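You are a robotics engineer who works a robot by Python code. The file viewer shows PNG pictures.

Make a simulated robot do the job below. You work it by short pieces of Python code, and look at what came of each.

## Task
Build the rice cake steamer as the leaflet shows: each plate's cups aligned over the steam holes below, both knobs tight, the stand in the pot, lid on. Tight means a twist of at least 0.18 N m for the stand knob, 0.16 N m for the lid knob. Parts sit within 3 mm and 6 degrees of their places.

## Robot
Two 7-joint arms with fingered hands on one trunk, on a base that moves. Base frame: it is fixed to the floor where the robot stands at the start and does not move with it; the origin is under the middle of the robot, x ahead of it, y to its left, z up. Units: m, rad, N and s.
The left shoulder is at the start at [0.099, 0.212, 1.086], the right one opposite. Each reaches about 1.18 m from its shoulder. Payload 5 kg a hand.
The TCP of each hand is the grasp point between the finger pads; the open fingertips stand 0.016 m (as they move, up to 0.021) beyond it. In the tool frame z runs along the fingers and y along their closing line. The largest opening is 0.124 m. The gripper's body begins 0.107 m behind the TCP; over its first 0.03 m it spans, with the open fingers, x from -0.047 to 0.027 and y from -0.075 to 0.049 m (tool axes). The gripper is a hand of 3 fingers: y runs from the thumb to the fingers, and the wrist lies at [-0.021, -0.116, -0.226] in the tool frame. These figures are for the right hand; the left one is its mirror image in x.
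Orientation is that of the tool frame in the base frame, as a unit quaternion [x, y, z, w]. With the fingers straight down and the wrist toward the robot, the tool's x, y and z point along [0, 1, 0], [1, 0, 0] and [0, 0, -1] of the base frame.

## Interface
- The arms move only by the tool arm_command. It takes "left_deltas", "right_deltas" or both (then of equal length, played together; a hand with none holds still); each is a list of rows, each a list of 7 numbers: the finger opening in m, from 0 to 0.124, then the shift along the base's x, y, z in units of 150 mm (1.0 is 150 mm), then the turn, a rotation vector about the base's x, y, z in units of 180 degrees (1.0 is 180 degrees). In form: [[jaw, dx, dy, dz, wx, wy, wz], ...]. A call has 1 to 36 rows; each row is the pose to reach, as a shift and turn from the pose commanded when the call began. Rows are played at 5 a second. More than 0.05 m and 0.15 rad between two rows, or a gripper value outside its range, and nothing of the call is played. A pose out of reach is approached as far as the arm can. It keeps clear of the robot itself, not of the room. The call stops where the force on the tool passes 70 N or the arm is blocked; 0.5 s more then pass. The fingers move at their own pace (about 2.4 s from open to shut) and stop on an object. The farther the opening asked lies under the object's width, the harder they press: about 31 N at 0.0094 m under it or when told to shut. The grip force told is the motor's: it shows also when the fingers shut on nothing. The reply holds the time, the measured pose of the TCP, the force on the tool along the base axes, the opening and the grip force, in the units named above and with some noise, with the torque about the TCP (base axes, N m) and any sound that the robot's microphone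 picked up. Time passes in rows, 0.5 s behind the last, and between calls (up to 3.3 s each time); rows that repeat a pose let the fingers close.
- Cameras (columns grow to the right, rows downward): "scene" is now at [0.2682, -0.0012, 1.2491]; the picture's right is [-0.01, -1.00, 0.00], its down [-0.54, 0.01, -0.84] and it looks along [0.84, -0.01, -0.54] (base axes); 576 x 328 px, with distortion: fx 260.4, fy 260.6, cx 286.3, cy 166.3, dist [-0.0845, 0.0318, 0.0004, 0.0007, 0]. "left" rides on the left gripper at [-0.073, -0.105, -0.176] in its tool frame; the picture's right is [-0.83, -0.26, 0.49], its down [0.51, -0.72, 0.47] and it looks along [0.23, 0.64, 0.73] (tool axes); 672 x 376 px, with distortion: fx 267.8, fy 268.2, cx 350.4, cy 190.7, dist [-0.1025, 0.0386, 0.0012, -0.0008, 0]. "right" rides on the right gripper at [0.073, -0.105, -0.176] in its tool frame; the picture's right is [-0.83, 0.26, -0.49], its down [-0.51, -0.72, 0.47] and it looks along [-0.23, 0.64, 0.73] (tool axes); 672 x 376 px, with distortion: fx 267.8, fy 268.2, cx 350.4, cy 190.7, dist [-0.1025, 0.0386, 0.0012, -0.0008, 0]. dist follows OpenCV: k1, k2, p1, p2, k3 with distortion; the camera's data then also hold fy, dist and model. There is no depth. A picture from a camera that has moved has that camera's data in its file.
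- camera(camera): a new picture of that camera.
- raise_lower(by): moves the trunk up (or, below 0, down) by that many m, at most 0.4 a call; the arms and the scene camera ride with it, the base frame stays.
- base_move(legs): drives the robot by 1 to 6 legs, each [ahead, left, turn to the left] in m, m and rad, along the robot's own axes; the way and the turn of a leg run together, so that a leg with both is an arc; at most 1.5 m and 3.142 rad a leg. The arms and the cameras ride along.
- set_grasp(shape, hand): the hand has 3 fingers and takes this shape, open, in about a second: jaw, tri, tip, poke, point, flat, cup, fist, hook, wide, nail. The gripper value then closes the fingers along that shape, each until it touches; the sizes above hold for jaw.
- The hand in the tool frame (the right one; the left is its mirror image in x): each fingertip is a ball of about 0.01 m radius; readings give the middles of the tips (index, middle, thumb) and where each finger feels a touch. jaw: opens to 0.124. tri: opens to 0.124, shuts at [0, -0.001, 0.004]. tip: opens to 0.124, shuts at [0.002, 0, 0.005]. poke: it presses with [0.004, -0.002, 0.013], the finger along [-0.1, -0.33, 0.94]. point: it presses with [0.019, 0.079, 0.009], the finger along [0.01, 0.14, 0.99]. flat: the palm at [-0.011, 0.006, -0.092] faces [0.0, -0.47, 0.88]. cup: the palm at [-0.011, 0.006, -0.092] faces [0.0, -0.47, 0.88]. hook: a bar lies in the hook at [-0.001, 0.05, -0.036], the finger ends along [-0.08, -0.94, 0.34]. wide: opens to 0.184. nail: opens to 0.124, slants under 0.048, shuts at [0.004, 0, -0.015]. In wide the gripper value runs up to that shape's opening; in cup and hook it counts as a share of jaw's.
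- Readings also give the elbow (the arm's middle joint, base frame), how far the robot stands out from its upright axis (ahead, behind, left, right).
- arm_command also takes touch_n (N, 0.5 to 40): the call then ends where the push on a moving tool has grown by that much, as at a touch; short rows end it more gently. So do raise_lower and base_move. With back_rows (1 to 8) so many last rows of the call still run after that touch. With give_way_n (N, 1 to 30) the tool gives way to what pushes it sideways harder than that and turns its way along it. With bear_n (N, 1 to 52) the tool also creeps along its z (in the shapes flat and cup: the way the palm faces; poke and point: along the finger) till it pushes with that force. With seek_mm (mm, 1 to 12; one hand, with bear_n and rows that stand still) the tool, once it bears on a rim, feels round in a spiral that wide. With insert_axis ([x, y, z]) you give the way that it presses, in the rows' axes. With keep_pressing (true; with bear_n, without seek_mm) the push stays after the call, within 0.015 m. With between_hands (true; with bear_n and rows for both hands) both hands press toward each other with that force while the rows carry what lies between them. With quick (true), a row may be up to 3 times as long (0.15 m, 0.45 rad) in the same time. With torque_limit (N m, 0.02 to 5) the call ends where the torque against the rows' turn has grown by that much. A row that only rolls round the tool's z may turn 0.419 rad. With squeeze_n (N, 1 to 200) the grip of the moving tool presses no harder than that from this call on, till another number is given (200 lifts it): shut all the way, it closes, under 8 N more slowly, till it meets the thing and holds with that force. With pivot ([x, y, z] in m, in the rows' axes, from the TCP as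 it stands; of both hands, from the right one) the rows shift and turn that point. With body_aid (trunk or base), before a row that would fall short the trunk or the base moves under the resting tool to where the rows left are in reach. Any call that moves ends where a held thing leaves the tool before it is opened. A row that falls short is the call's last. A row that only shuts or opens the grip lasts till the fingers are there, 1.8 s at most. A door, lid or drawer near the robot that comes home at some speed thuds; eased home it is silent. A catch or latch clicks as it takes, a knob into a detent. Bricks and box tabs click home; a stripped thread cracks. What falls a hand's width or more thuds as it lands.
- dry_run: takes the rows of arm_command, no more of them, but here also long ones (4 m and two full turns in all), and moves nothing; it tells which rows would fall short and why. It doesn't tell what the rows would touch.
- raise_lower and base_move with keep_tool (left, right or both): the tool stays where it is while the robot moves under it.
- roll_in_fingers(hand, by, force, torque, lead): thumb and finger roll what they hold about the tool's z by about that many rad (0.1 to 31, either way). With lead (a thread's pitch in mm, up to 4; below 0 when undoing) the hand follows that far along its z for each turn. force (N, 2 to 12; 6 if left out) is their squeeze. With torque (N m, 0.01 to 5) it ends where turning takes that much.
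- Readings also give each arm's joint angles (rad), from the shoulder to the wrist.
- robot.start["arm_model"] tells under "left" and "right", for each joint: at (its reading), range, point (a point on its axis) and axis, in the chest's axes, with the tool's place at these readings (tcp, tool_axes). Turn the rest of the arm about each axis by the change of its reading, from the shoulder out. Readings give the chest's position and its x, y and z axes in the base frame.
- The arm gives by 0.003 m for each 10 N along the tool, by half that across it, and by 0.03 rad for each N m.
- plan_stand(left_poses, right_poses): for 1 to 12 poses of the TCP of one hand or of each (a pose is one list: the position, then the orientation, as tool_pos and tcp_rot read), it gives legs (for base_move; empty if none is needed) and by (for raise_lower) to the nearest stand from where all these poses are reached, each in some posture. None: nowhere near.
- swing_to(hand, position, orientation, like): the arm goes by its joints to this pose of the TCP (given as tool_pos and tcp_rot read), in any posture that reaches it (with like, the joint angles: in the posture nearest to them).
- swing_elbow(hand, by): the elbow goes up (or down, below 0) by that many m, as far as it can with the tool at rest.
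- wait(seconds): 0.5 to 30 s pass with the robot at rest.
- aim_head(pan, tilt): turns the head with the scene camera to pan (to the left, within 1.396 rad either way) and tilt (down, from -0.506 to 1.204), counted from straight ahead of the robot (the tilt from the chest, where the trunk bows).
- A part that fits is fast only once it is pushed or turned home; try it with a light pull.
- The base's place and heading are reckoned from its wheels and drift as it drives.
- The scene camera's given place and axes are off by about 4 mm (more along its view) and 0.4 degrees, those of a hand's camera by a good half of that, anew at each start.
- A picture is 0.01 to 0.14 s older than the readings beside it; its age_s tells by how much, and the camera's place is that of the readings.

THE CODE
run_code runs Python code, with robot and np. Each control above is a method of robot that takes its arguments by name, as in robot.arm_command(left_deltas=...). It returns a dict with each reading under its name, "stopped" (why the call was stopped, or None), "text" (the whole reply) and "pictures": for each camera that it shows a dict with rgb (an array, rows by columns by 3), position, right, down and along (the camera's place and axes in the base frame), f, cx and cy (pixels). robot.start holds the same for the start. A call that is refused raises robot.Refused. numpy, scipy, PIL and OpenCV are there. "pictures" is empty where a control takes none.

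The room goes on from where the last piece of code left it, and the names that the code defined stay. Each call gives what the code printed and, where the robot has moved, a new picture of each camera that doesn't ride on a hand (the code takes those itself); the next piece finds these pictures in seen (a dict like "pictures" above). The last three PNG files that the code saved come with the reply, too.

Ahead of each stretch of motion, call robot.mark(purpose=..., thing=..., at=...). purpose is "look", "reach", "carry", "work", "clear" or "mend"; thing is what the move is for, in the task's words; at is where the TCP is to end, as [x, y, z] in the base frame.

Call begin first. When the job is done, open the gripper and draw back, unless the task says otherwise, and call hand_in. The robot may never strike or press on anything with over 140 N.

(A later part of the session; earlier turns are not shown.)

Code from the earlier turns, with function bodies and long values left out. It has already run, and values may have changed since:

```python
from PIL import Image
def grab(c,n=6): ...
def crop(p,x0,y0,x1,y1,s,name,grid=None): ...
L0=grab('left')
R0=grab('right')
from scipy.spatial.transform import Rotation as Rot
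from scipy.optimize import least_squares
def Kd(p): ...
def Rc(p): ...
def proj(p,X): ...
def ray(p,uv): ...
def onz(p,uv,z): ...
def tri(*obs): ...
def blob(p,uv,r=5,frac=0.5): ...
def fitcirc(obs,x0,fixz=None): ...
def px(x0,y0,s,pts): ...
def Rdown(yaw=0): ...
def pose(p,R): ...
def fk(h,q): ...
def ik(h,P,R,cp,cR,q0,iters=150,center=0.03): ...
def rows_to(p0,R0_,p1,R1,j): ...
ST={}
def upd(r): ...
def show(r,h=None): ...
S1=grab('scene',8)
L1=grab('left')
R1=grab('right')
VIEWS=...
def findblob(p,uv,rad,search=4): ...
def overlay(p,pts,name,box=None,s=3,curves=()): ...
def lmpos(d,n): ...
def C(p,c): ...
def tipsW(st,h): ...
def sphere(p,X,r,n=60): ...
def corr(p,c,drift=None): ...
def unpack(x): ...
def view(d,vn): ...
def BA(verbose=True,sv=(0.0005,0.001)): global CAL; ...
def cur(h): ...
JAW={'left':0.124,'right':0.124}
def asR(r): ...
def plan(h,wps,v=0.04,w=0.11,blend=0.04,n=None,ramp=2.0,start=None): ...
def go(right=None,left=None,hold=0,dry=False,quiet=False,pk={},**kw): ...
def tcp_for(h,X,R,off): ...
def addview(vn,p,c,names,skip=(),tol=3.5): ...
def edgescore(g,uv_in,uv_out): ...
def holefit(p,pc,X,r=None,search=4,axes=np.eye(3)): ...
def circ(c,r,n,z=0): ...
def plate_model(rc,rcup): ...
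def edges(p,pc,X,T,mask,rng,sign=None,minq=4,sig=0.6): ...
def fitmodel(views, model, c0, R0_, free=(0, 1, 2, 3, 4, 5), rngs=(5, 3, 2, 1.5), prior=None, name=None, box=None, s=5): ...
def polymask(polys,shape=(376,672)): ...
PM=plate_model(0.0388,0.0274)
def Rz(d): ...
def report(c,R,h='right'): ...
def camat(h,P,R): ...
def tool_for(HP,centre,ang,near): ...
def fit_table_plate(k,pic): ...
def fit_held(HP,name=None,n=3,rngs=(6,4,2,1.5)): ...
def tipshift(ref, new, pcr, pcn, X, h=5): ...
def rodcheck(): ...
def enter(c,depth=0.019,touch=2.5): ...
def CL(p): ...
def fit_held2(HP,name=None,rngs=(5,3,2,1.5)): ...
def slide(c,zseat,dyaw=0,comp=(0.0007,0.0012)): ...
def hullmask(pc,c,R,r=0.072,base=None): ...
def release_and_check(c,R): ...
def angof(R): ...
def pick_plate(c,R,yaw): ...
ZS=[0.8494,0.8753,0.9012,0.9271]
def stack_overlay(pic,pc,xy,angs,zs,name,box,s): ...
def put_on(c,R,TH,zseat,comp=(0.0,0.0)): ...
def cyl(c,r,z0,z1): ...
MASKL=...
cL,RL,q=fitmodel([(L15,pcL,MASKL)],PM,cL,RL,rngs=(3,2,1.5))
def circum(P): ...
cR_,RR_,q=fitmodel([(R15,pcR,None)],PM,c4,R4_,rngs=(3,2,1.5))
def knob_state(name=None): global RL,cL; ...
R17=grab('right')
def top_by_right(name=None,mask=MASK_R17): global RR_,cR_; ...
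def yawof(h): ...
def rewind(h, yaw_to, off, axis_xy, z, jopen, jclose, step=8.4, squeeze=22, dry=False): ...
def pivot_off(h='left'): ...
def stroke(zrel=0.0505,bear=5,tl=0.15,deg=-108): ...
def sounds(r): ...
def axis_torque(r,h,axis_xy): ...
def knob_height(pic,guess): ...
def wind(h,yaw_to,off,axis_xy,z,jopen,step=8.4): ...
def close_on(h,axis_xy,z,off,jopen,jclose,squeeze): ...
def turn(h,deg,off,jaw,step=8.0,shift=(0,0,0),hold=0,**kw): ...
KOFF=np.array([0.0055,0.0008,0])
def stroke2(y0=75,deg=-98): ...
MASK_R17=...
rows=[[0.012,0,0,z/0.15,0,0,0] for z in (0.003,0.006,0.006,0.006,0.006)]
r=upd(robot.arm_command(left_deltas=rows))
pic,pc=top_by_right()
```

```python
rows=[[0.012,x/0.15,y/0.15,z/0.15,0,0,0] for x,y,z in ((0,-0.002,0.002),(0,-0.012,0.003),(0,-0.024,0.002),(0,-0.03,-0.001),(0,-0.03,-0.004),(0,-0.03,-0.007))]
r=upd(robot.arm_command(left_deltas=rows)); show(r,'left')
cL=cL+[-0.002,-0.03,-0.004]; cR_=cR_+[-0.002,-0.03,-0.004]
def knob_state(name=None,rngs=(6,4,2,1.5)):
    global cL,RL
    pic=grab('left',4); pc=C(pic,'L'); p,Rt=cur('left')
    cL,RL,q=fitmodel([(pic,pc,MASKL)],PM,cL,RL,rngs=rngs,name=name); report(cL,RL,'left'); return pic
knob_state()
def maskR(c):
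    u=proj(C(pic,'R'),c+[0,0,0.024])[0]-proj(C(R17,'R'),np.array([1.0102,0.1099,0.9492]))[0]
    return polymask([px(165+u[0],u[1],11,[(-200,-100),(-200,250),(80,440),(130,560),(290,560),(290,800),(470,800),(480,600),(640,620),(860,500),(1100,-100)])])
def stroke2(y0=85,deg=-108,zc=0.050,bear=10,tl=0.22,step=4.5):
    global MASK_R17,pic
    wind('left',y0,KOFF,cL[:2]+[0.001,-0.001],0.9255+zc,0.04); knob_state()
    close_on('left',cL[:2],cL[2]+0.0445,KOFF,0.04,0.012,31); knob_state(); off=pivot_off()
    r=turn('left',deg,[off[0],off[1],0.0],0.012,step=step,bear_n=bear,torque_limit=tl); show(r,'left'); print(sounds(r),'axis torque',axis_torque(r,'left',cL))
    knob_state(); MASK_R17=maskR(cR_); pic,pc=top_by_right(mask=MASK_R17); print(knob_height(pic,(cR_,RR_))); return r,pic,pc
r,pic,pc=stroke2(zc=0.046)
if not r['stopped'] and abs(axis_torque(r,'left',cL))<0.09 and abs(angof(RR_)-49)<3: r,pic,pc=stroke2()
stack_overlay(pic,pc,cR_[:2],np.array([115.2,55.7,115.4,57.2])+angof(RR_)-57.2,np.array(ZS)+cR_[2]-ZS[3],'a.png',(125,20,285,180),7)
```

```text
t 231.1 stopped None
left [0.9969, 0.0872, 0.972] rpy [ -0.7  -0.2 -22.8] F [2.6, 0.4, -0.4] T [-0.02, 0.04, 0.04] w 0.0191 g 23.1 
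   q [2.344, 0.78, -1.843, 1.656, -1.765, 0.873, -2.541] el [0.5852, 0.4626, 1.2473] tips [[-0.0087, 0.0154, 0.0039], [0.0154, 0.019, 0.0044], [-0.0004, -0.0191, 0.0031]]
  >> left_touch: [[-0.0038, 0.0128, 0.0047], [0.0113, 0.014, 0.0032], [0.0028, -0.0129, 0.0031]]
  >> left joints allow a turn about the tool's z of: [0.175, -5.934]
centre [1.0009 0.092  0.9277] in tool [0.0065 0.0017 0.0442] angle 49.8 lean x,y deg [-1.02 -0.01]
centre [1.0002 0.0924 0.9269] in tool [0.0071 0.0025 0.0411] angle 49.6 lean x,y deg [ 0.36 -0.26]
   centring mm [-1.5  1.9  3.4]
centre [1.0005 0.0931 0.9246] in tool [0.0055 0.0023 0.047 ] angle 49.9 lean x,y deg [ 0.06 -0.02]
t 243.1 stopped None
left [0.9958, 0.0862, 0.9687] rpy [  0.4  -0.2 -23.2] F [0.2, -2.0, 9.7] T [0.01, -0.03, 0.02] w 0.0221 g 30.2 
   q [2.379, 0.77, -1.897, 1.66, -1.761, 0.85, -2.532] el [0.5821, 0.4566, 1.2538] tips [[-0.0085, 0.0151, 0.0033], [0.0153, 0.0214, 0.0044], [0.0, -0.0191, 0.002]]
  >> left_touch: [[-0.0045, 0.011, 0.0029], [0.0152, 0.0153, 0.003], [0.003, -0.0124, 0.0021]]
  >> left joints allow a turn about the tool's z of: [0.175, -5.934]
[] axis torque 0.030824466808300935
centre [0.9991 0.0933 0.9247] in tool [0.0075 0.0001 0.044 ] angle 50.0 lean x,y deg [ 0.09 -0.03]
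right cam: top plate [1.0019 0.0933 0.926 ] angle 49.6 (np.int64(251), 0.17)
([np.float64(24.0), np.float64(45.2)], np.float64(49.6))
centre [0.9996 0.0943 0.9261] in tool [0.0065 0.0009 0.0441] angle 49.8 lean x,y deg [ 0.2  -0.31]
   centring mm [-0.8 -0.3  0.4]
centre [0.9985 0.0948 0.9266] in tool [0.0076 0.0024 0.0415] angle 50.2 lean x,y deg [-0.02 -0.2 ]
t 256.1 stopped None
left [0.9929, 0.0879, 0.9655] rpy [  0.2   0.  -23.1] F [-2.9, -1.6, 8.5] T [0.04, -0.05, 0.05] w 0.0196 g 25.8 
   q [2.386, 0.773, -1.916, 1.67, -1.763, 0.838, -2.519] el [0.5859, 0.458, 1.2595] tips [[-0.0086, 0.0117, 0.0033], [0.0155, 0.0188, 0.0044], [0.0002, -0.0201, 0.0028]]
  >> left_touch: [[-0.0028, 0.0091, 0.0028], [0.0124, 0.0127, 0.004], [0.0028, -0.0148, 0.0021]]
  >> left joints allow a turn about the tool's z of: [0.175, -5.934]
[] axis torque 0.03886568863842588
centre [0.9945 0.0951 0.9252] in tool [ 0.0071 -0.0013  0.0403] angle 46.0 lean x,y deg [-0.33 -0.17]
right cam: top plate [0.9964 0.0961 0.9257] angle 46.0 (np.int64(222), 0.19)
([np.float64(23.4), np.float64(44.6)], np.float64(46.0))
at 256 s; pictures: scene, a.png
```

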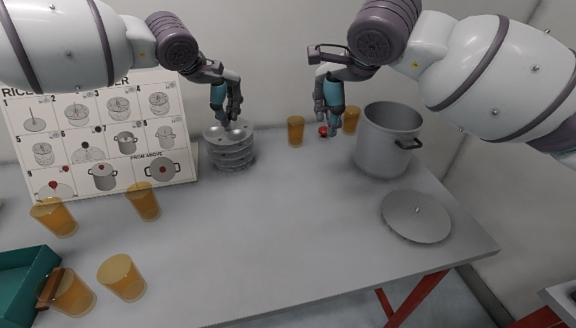

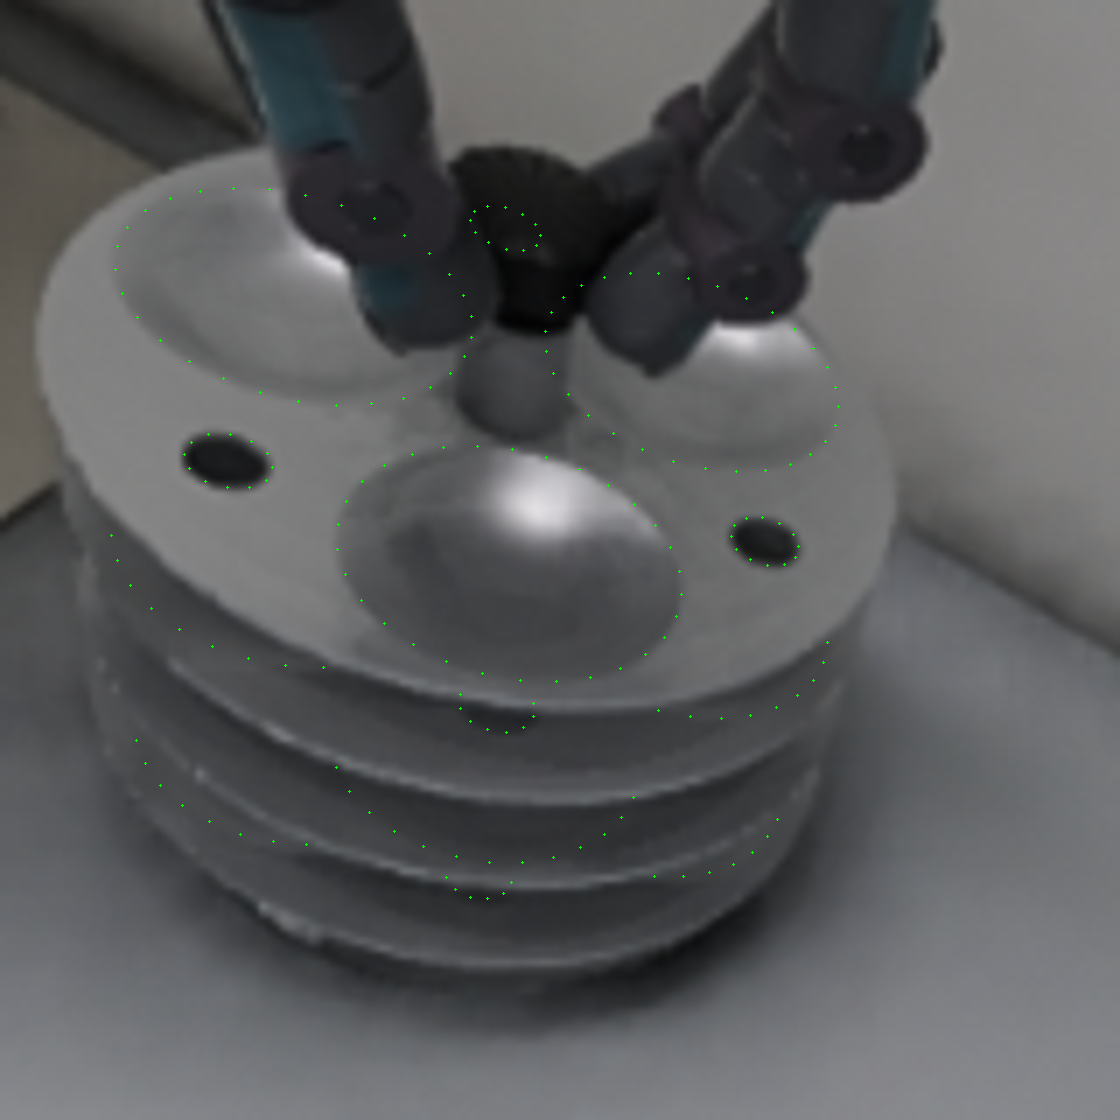

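```python
wind('left',85,KOFF,cL[:2]+[0.002,-0.001],0.9255+0.052,0.04); knob_state()
MASK_R17=maskR(cR_); pic,pc=top_by_right(mask=MASK_R17); a=crop(pic,180,30,230,95,14,'b.png')
close_on('left',cL[:2],0.9705,KOFF,0.04,0.012,31); La=knob_state(); off=pivot_off()
r=turn('left',-108,[off[0],off[1],0.0],0.012,step=4.5,bear_n=10,torque_limit=0.22,hold=3); show(r,'left'); print(sounds(r),'axis torque',axis_torque(r,'left',cL))
Lb=knob_state(); MASK_R17=maskR(cR_); pic,pc=top_by_right(mask=MASK_R17); print(knob_height(pic,(cR_,RR_)))
b=crop(pic,180,30,230,95,14,'b.png'); Image.fromarray(np.hstack([np.array(a),np.array(b)])).save('b.png')
def gam(im): return Image.fromarray((255*(np.array(im)/255.)**0.5).astype(np.uint8))
Image.fromarray(np.hstack([np.array(gam(crop(x,315,220,375,280,12,'c.png'))) for x in (La,Lb)])).save('c.png')
stack_overlay(pic,pc,cR_[:2],np.array([115.2,55.7,115.4,57.2])+angof(RR_)-57.2,np.array(ZS)+cR_[2]-ZS[3],'a.png',(125,20,285,180),7)
```

```text
centre [0.9961 0.0969 0.9262] in tool [0.0076 0.0015 0.0444] angle 45.3 lean x,y deg [ 0.18 -0.12]
right cam: top plate [0.9982 0.0965 0.9271] angle 44.7 (np.int64(248), 0.16)
   centring mm [-1.8  0.7 -0.1]
centre [0.9954 0.0982 0.926 ] in tool [0.0056 0.0012 0.0432] angle 46.8 lean x,y deg [ 0.01 -0.28]
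t 270.8 stopped None
left [0.9912, 0.0927, 0.9643] rpy [  0.   -0.4 -22.7] F [-0.4, -1.3, 11.1] T [0.0, -0.08, 0.16] w 0.0205 g 27.8 
   q [2.395, 0.782, -1.929, 1.677, -1.765, 0.826, -2.512] el [0.5772, 0.4645, 1.2598] tips [[-0.0097, 0.0167, 0.0039], [0.0153, 0.0206, 0.0037], [0.0006, -0.0202, 0.0024]]
  >> left_mean force: [-0.7, -0.53, 10.11]
  >> left_touch: [[-0.0044, 0.0108, 0.0038], [0.0134, 0.0142, 0.0039], [0.0019, -0.012, 0.001]]
  >> right_mean force: [-0.02, 0.2, 0.04]
  >> left joints allow a turn about the tool's z of: [0.175, -5.934]
[] axis torque 0.1632777360699098
centre [0.995  0.0976 0.9259] in tool [0.006  0.0013 0.0384] angle 43.0 lean x,y deg [-0.53 -0.21]
right cam: top plate [0.9964 0.0964 0.926 ] angle 42.8 (np.int64(252), 0.14)
([np.float64(23.4), np.float64(44.7)], np.float64(42.8))
at 271 s; pictures: scene, b.png, c.png, a.png
```

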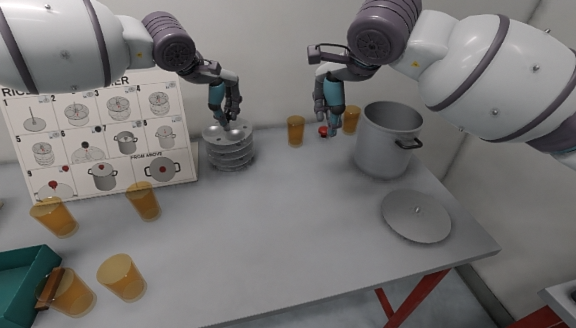

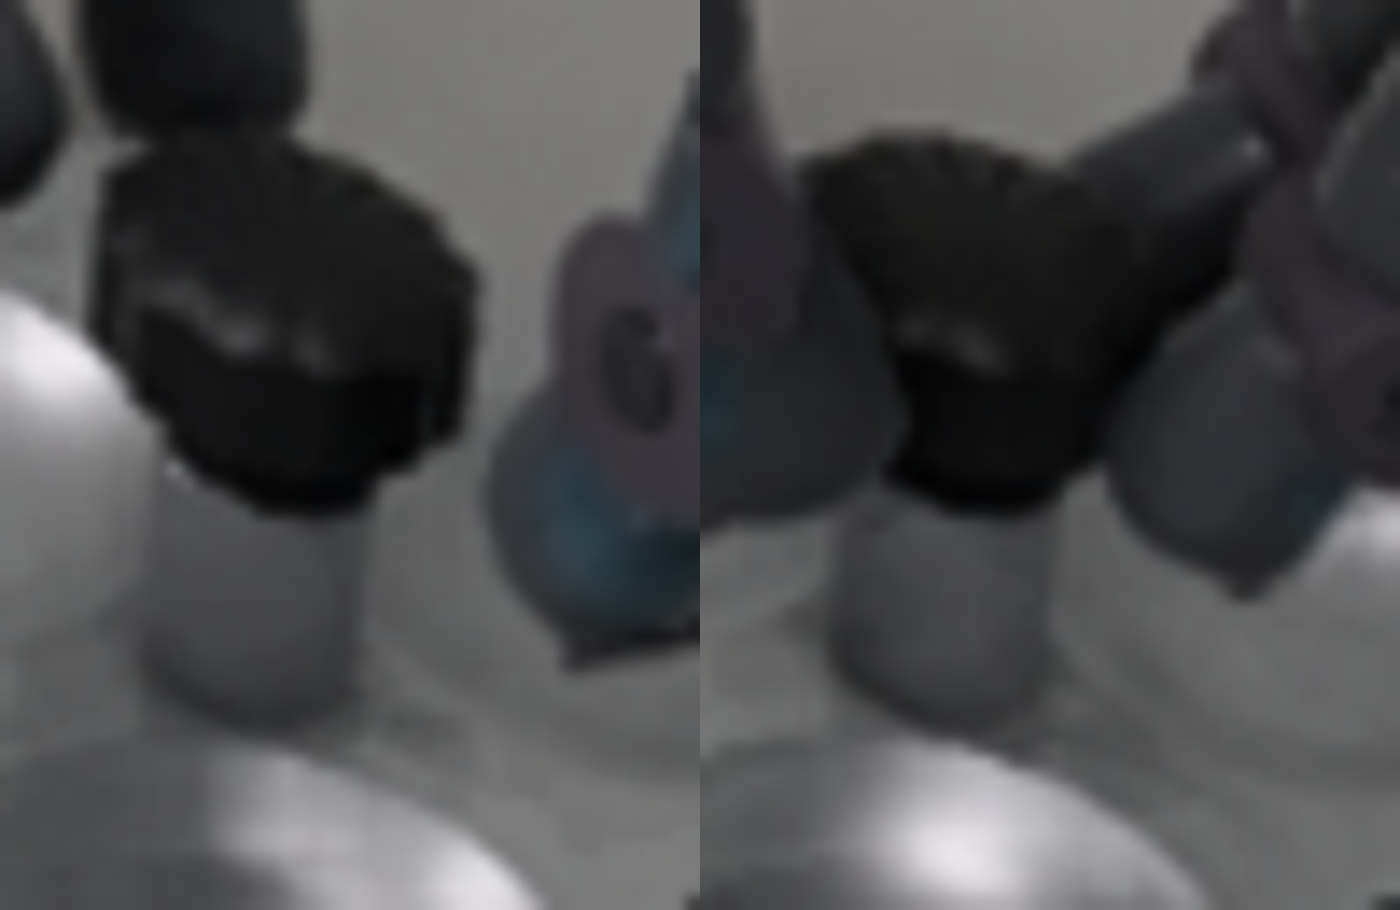

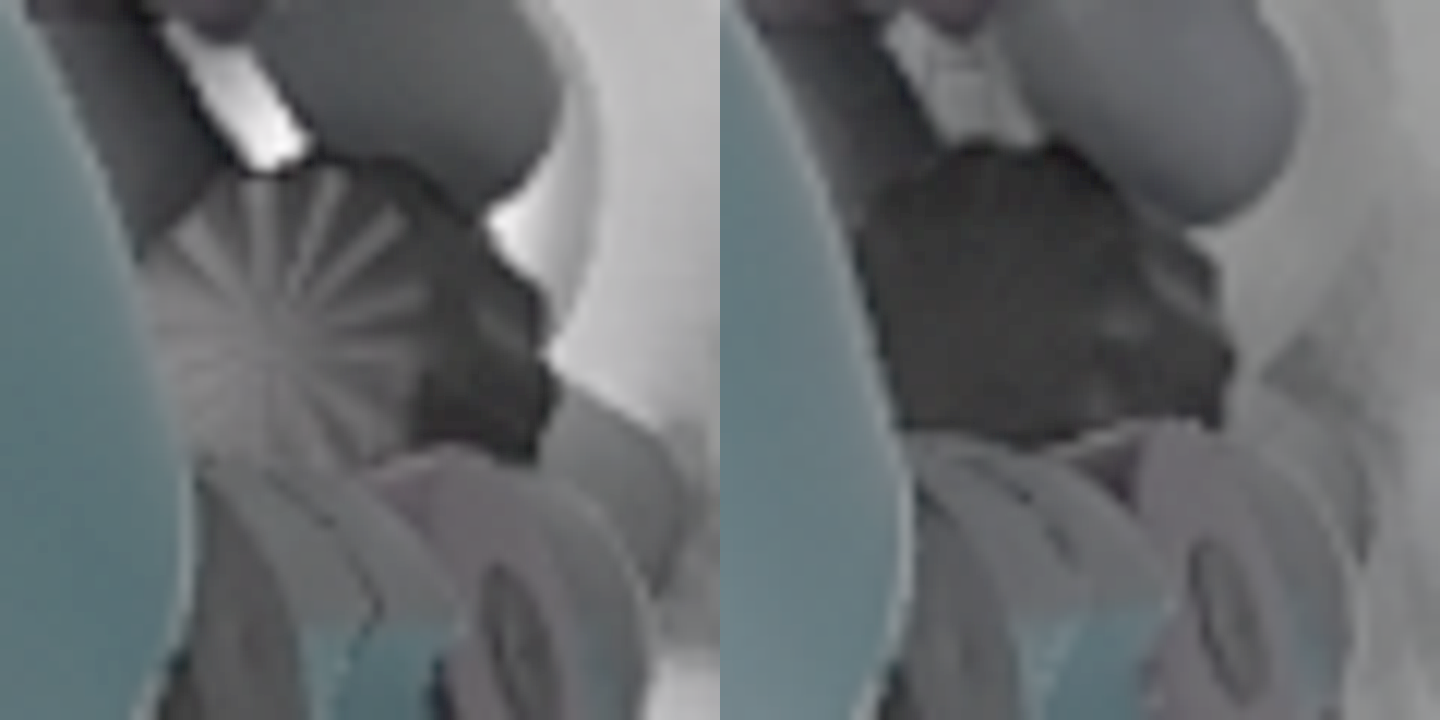

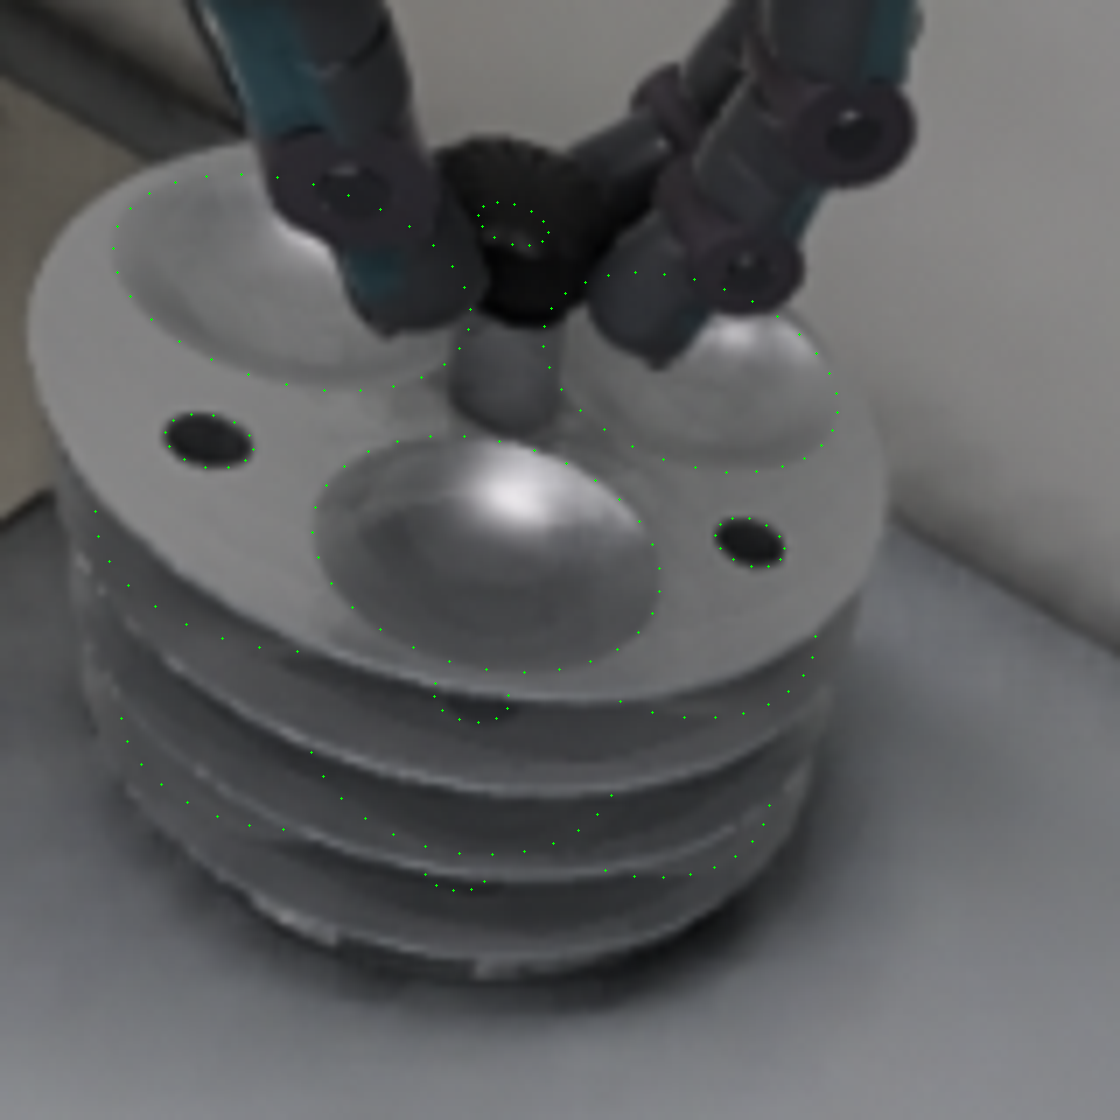

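```python
def mean_torque(h,axis,n=4):
    T=[]
    for i in range(n):
        r=upd(robot.wait(seconds=0.5)); T.append(axis_torque(r,h,axis))
    return round(float(np.mean(T)),3),np.round(T,2)
wind('left',35,KOFF,cL[:2]+[0.001,0],0.9255+0.054,0.04); knob_state(); print('free torque',ST['left_ft_torque'])
close_on('left',cL[:2],0.9715,KOFF,0.04,0.011,31); La=knob_state(); off=pivot_off(); print('closed torque',ST['left_ft_torque'],ST['left_force'])
r=turn('left',-58,[off[0],off[1],0.0],0.011,step=2.5,bear_n=13,torque_limit=0.25); show(r,'left'); print(sounds(r),'axis torque',axis_torque(r,'left',cL))
print(mean_torque('left',cL,3))
Lb=knob_state(); MASK_R17=maskR(cR_); pic,pc=top_by_right(mask=MASK_R17); print(knob_height(pic,(cR_,RR_)))
stack_overlay(pic,pc,cR_[:2],np.array([115.5,55.5,115.5,55.5])+angof(RR_)-55.5,np.array(ZS)+cR_[2]-ZS[3],'a.png',(125,20,285,180),7)
```

```text
centre [0.9952 0.0988 0.9264] in tool [0.0076 0.0012 0.046 ] angle 39.8 lean x,y deg [-0.11  0.07]
free torque [0.06, -0.01, 0.0]
   centring mm [-0.9  1.4 -0.9]
centre [0.9976 0.0998 0.926 ] in tool [0.0057 0.0041 0.046 ] angle 40.2 lean x,y deg [-0.31 -0.28]
closed torque [0.01, -0.03, -0.01] [0.3, -1.4, -0.1]
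t 284.4 stopped stopped in row 24 (left hand): the torque grew by the amount asked; the commanded pose is now the measured one
left [0.9929, 0.0956, 0.9649] rpy [ -0.2   0.4 -22.3] F [-0.3, -0.6, 2.7] T [-0.02, -0.04, 0.1] w 0.0198 g 31.1 
   q [2.375, 0.787, -1.895, 1.665, -1.758, 0.857, -2.529] el [0.578, 0.4633, 1.2518] tips [[-0.0081, 0.0102, 0.0028], [0.0154, 0.0217, 0.0038], [0.0003, -0.0157, 0.002]]
  >> left_touch: [[-0.0021, 0.0069, 0.0012], [0.0137, 0.017, 0.0034], [0.0036, -0.0097, 0.0016]]
  >> left joints allow a turn about the tool's z of: [0.175, -5.934]
  >> stopped in row 24 (left hand): the torque grew by the amount asked; the commanded pose is now the measured one
[] axis torque 0.10154012672995508
(0.069, array([0.06, 0.06, 0.09]))
centre [0.9923 0.0994 0.9301] in tool [ 0.0032 -0.0016  0.0346] angle 35.9 lean x,y deg [12.42  2.4 ]
right cam: top plate [0.9914 0.0931 0.9333] angle 41.9 (np.int64(93), 0.23)
([np.float64(29.5), np.float64(48.7)], np.float64(39.2))
at 286 s; pictures: scene, a.png
```

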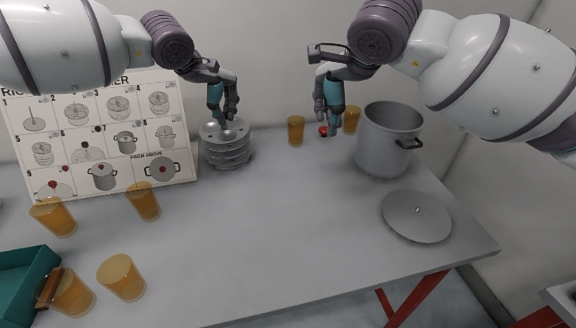

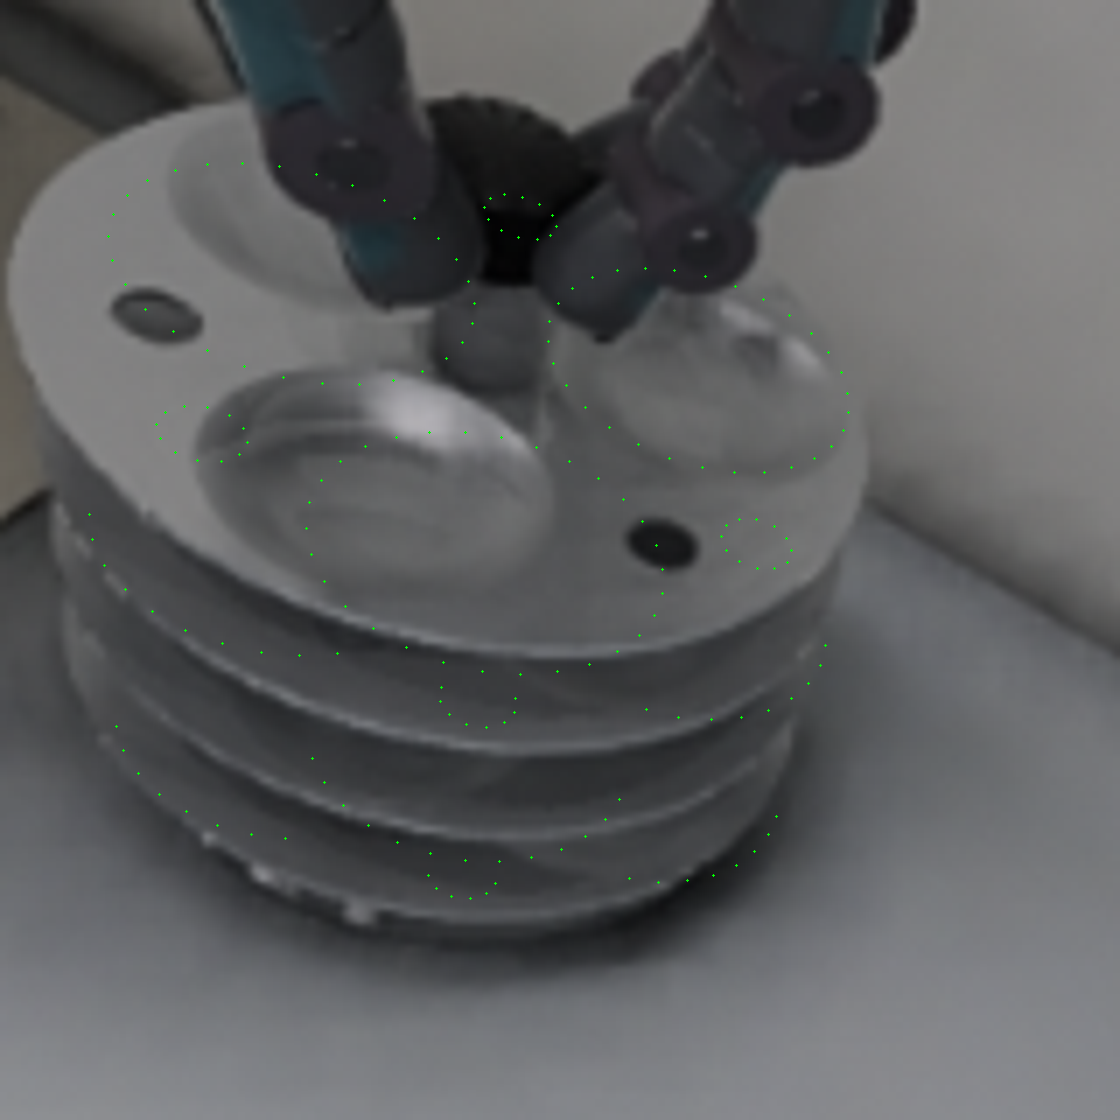

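```python
def refit(pic,pc,mask,c0,angs=range(0,120,6),shifts=((0,0),(0.005,0),(-0.005,0),(0,0.005),(0,-0.005))):
    best=None
    for a in angs:
        for s in shifts:
            c,R,q=fitmodel([(pic,pc,mask)],PM,np.array(c0)+[*s,0],Rz(a),free=(0,1,5),rngs=(5,2))
            uv,nr,ok,qq=edges(pic,pc,c+R.apply(PM[0]),R.apply(PM[1]),mask,1.0); sc=np.sqrt(qq[ok]).sum()
            if best is None or sc>best[0]: best=(sc,c,R)
    return fitmodel([(pic,pc,mask)],PM,best[1],best[2],rngs=(2,1.5))
cL,RL,q=refit(Lb,C(Lb,'L'),MASKL,[0.997,0.104,0.926],angs=range(10,50,6)); report(cL,RL,'left'); print(q)
cR_=cL.copy(); RR_=RL; MASK_R17=maskR(cR_); pic,pc=top_by_right(mask=MASK_R17); pic=grab('right',10)
def boost(p,lo=30,hi=110):
    q=dict(p); q['rgb']=np.clip((p['rgb'].astype(float)-lo)/(hi-lo)*255,0,255).astype(np.uint8); return q
stack_overlay(boost(pic),pc,cR_[:2],np.array([115.5,55.5,115.5,55.5])+angof(RR_)-55.5,np.array(ZS)+cR_[2]-ZS[3],'a.png',(120,20,260,170),8)
Sx=grab('scene',10); stack_overlay(boost(Sx),C(Sx,'S'),cR_[:2],np.array([115.5,55.5,115.5,55.5])+angof(RR_)-55.5,np.array(ZS)+cR_[2]-ZS[3],'b.png',(192,110,262,178),15)
```

```text
centre [0.9997 0.1063 0.9251] in tool [0.0124 0.0026 0.0395] angle 21.7 lean x,y deg [-0.59 -0.05]
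(np.int64(224), 0.11)
right cam: top plate [1.0006 0.1067 0.9265] angle 21.5 (np.int64(229), 0.21)
at 286 s; pictures: a.png, b.png
```

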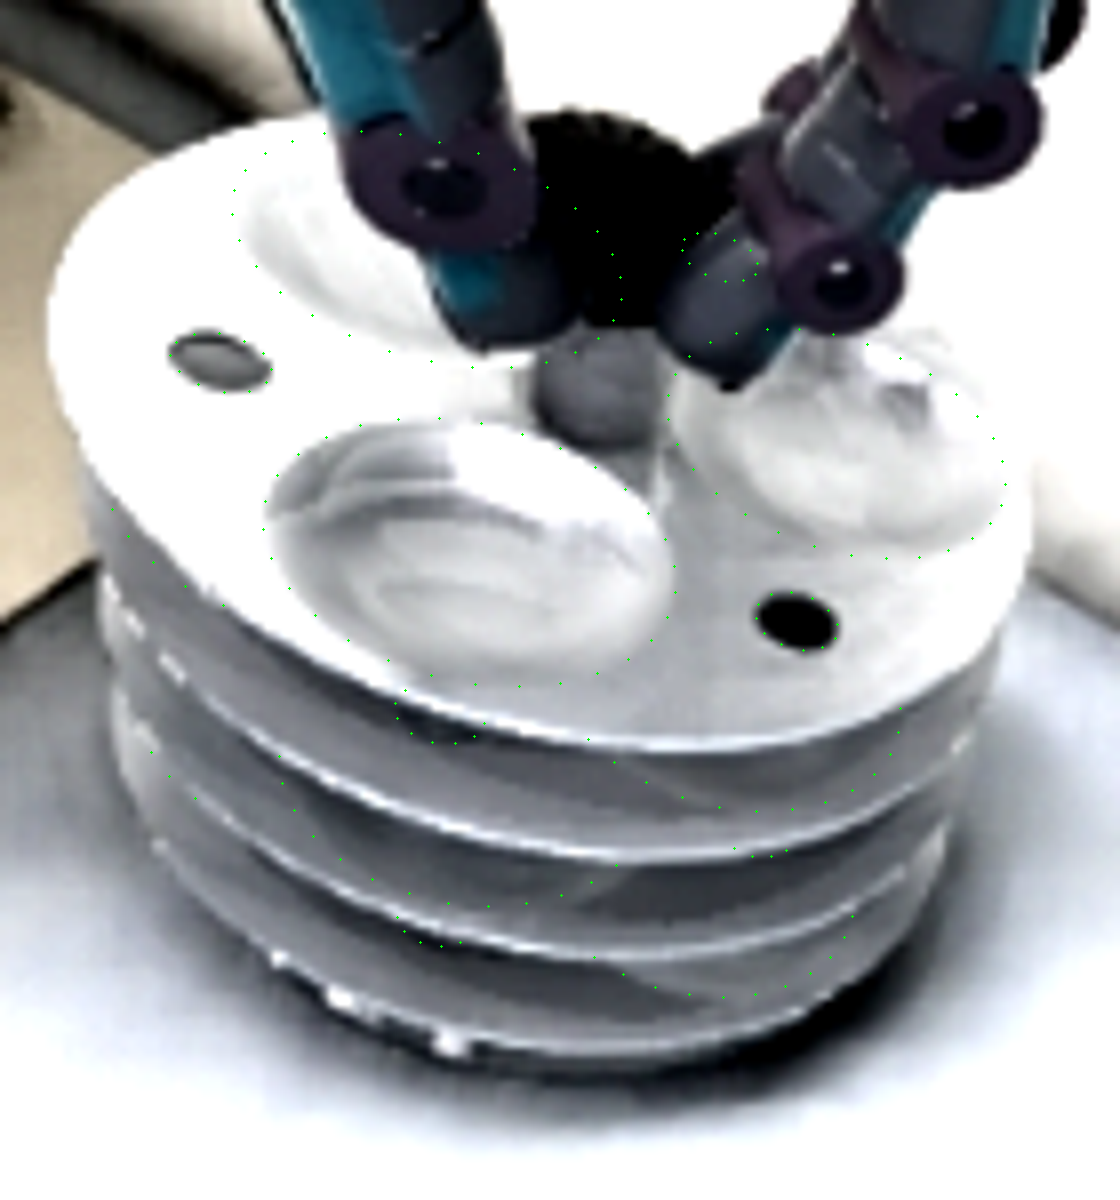

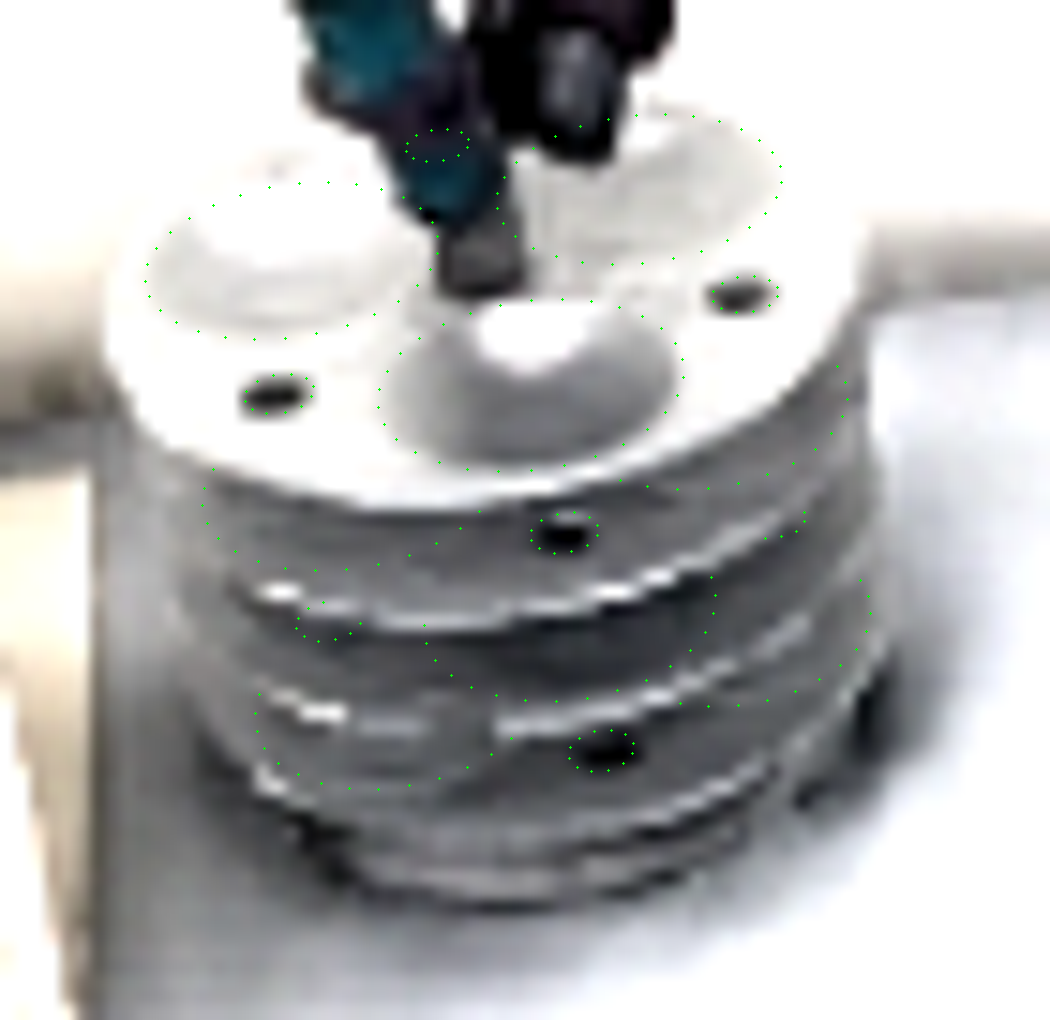

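```python
KOFF=np.array([0.004,0.0008,0])
wind('left',12,KOFF,cL[:2],0.9255+0.0475,0.04); knob_state()
close_on('left',cL[:2],0.9725,KOFF,0.04,0.011,31); La=knob_state(); off=pivot_off(); show(dict(ST,text=''),'left'); a0=angof(RL)
r=turn('left',-16,[off[0],off[1],0.0],0.011,step=2,bear_n=19,torque_limit=0.33); show(r,'left'); print(sounds(r),'axis torque',axis_torque(r,'left',cL))
Lb=knob_state(rngs=(8,6,4,2,1.5)); print(mean_torque('left',cL,3),'stand turned',angof(RL)-a0)
Image.fromarray(np.hstack([np.array(gam(crop(x,315,220,375,280,12,'c.png'))) for x in (La,Lb)])).save('c.png')
```

```text
centre [0.9994 0.1072 0.9252] in tool [ 0.0045 -0.0006  0.0453] angle 21.9 lean x,y deg [-0.29  0.02]
   centring mm [-1.7 -0.   2. ]
centre [0.9983 0.107  0.9257] in tool [0.0047 0.0002 0.0462] angle 23.5 lean x,y deg [-0.32 -0.04]
t 291.0 stopped None
left [0.9991, 0.1026, 0.972] rpy [-0.2  0.1 12. ] F [-0.1, -0.3, 0.4] T [0.01, -0.03, -0.01] w 0.0197 g 30.7 
   q [2.424, 0.705, -1.937, 1.703, -2.0, 1.166, -1.792] el [0.5991, 0.4312, 1.275] tips [[-0.01, 0.0153, 0.0039], [0.0154, 0.0166, 0.0041], [-0.0005, -0.0226, 0.0025]]
  >> 
t 293.0 stopped None
left [0.9989, 0.1047, 0.9686] rpy [-0.3 -0.3 -3.8] F [-0.3, 2.3, 16.8] T [0.02, -0.01, 0.24] w 0.0204 g 30.8 
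   q [2.4, 0.757, -1.916, 1.698, -1.948, 0.998, -2.093] el [0.5847, 0.4513, 1.2606] tips [[-0.008, 0.017, 0.0042], [0.0161, 0.015, 0.0035], [-0.0043, -0.0202, 0.0033]]
  >> left_touch: [[-0.0054, 0.0122, 0.0034], [0.0113, 0.0112, 0.0016], [-0.0026, -0.0142, 0.0026]]
  >> left joints allow a turn about the tool's z of: [0.524, -5.585]
[] axis torque 0.24071612204234027
centre [0.9971 0.1063 0.9247] in tool [ 0.0017 -0.0022  0.0439] angle 22.5 lean x,y deg [-0.47 -0.02]
(0.235, array([0.21, 0.21, 0.28])) stand turned -0.9822236023904374
at 295 s; pictures: scene, c.png
```

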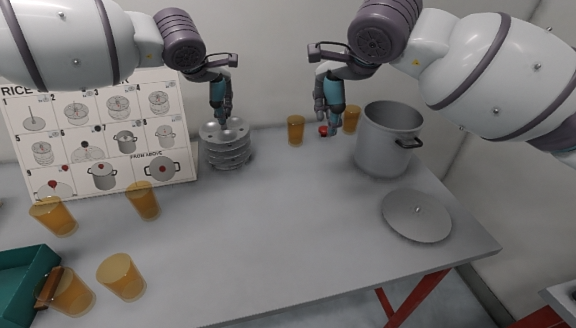

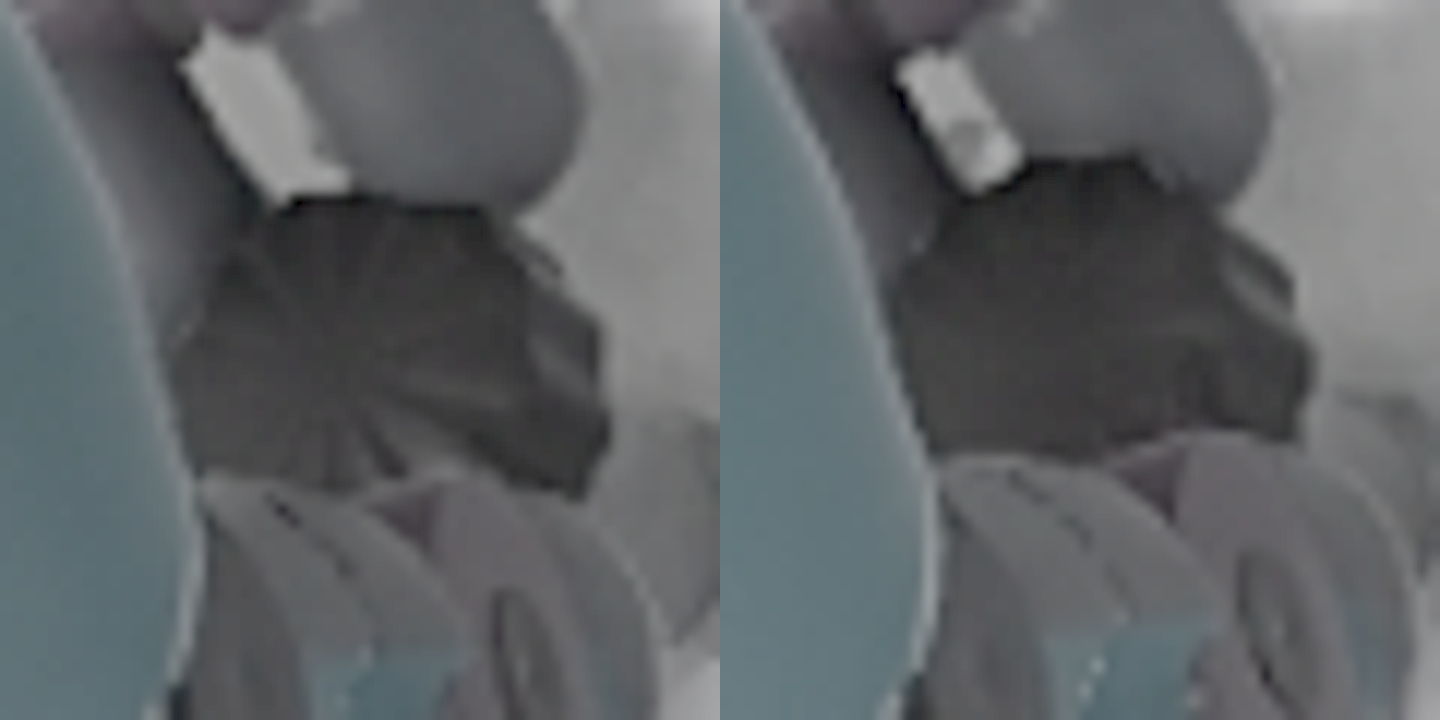

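```python
def rings(*rz):
    P=[];T=[]
    for r_,z,n in rz: a,b=circ((0,0),r_,n,z); P.append(a);T.append(b)
    return np.vstack(P),np.vstack(T),np.zeros(sum(x[2] for x in rz))
def fit_ring(views,c0,r0,rngs=(3,2,1.5),sign=None,fixz=False):
    x=np.r_[c0,r0]
    for rng in rngs:
        P,T=circ((0,0),1,160); E=[edges(p,pc,x[:3]+x[3]*P,T,m,rng,None if sign is None else np.full(160,sign)) for p,pc,m in views]
        def res(y): return np.concatenate([((proj(pc,np.array([y[0],y[1],c0[2] if fixz else y[2]])+y[3]*P[ok])-uv[ok])*nr[ok]).sum(1) for (p,pc,m),(uv,nr,ok,q) in zip(views,E)])
        r=least_squares(res,x,x_scale=1e-3,loss='cauchy',f_scale=0.4); x=r.x
        if fixz: x[2]=c0[2]
    return x,[int(e[2].sum()) for e in E],round(float(np.median(np.abs(r.fun))),2)
V={vn:view(CAL,vn) for vn in VIEWS}
vs=[(S1,V['S1'],None),(L1,V['L1'],None),(R1,V['R1'],None),(R0,V['R0'],None)]
for sg in (1,-1): print(sg,fit_ring(vs,[0.975,-0.349,0.988],0.077,sign=sg))
POT,_,_=fit_ring(vs,[0.975,-0.349,0.988],0.077,sign=-1)
cv=lambda pc:[proj(pc,POT[:3]+circ((0,0),r_,90,z)[0]) for r_,z in ((POT[3],0),(0.084,0),(POT[3],0.825-POT[2]))]
overlay(L1,[],'a.png',(505,60,670,200),7,cv(V['L1'])); overlay(R1,[],'b.png',(190,125,335,330),6,cv(V['R1']))
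```

```text
1 (array([ 0.9761, -0.3496,  0.9873,  0.0758]), [160, 160, 160, 151], 0.12)
-1 (array([ 0.9764, -0.3497,  0.9866,  0.0833]), [62, 116, 137, 90], 0.19)
at 295 s; pictures: a.png, b.png
```

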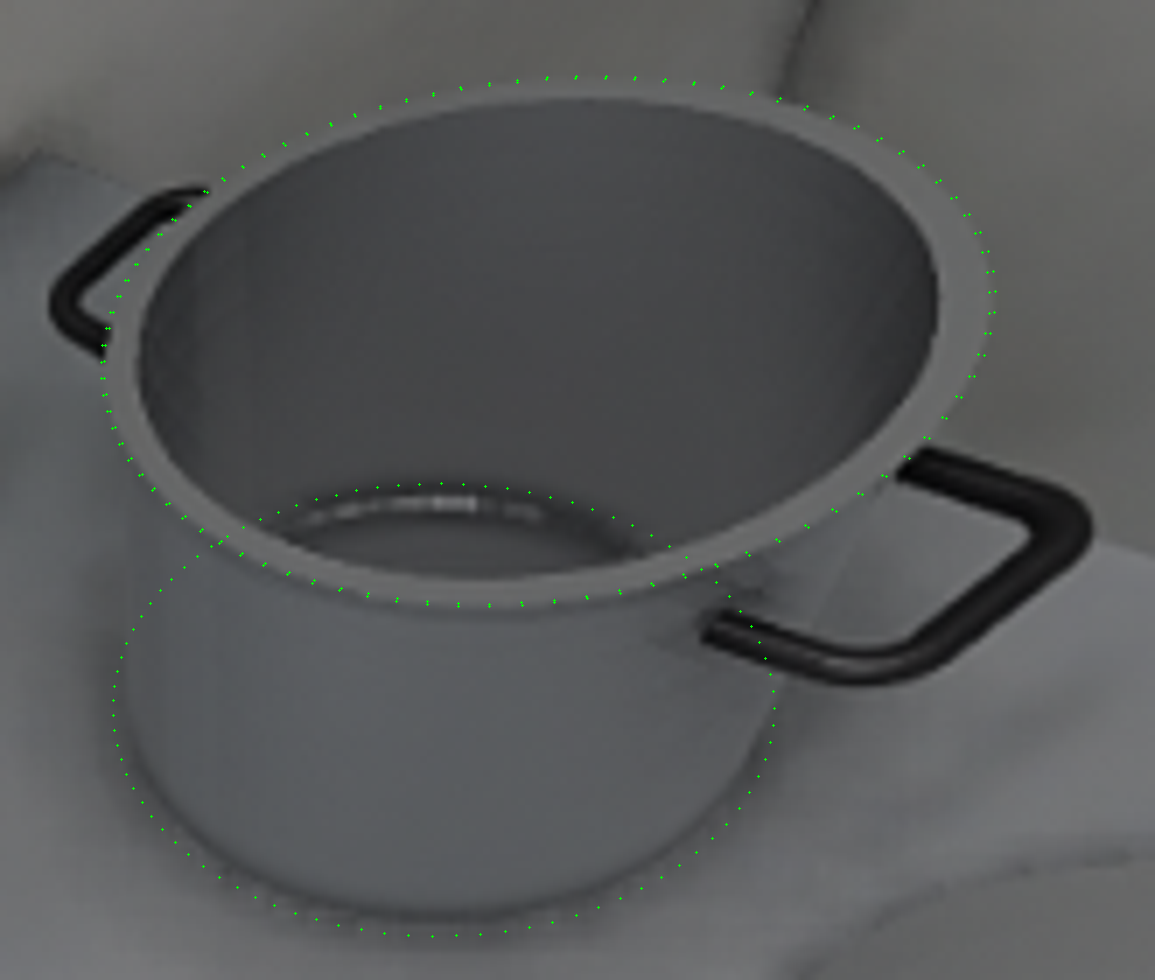

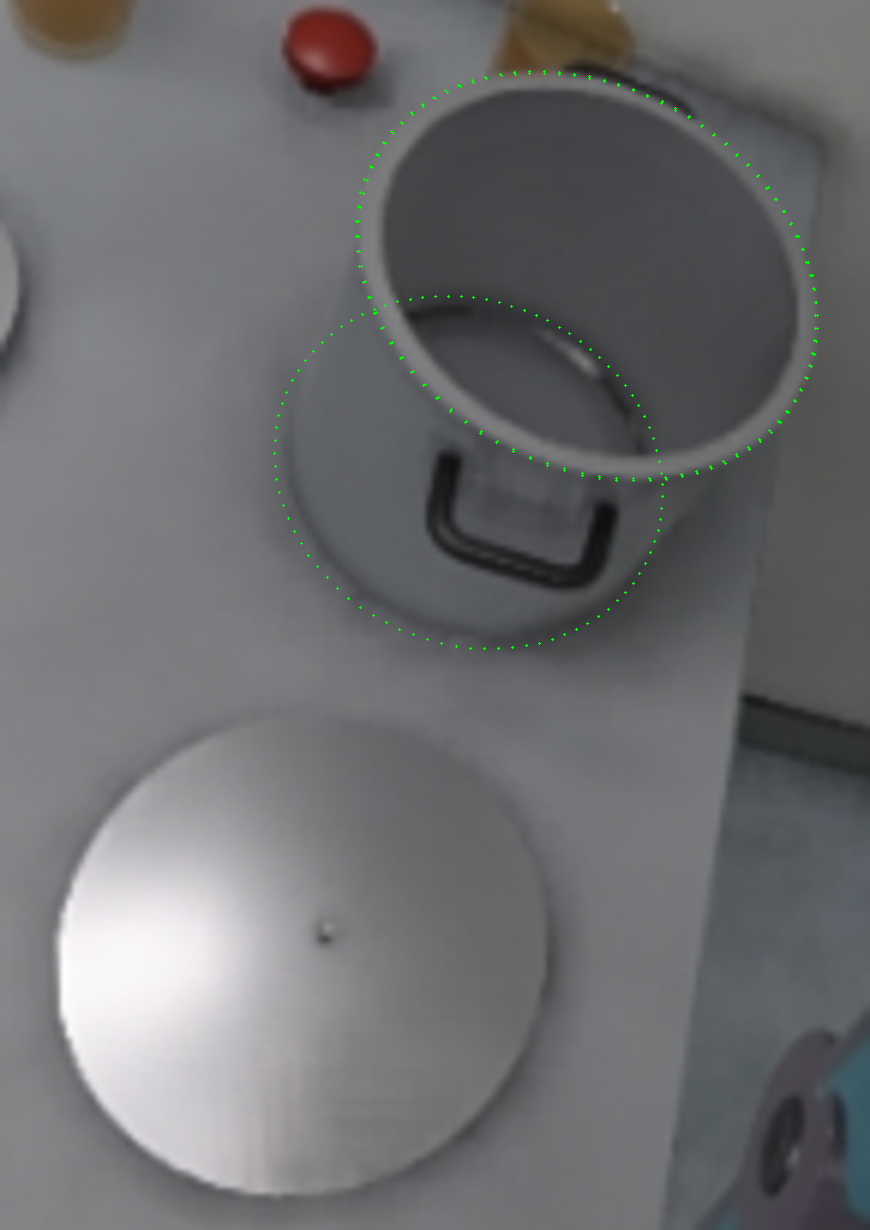

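```python
POT=np.array([0.9762,-0.3497,0.987])
LID,n,e=fit_ring([(S1,V['S1'],None),(L1,V['L1'],None),(R1,V['R1'],None),(R0,V['R0'],None),(L0,V['L0'],None)],[0.772,-0.383,0.83],0.083); print('lid',LID,n,e)
robot.mark(purpose='carry',thing='stand with plates, into the pot',at=[0.973,-0.354,0.974])
p,Rt=cur('left'); pv=list(map(float,Rt.apply([0.003,0,0])))
rows=[[0.011,0,0,z/0.15,0,0,a/180] for z,a in ((0,5),(0.002,10),(0.006,13),(0.011,14),(0.016,14),(0.024,14),(0.032,14),(0.036,14))]
r=upd(robot.arm_command(left_deltas=rows,pivot=pv)); show(r,'left')
cL=cL+[0,0,ST['left_tool_pos'][2]-0.971]; Lb=knob_state('a.png',rngs=(8,6,4,2,1.5))
```

```text
lid [ 0.7717 -0.3837  0.8308  0.0831] [142, 47, 126, 137, 73] 0.09
t 296.6 stopped None
left [0.9977, 0.1028, 0.9916] rpy [-0.1  0.2  9.8] F [-0.5, 0.0, -4.5] T [0.0, 0.01, 0.0] w 0.0185 g 24.6 
   q [2.431, 0.717, -1.909, 1.707, -1.981, 1.169, -1.85] el [0.5927, 0.4393, 1.2836] tips [[-0.0088, 0.0149, 0.0041], [0.0166, 0.0183, 0.0047], [0.005, -0.0225, 0.0031]]
  >> left_touch: [[-0.005, 0.0095, 0.0027], [0.013, 0.012, 0.0044], [0.003, -0.0146, 0.0032]]
  >> left joints allow a turn about the tool's z of: [0.698, -5.411]
centre [0.9969 0.1067 0.9475] in tool [0.0041 0.     0.044 ] angle 21.6 lean x,y deg [-1.87  2.84]
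at 298 s; pictures: scene, a.png
```

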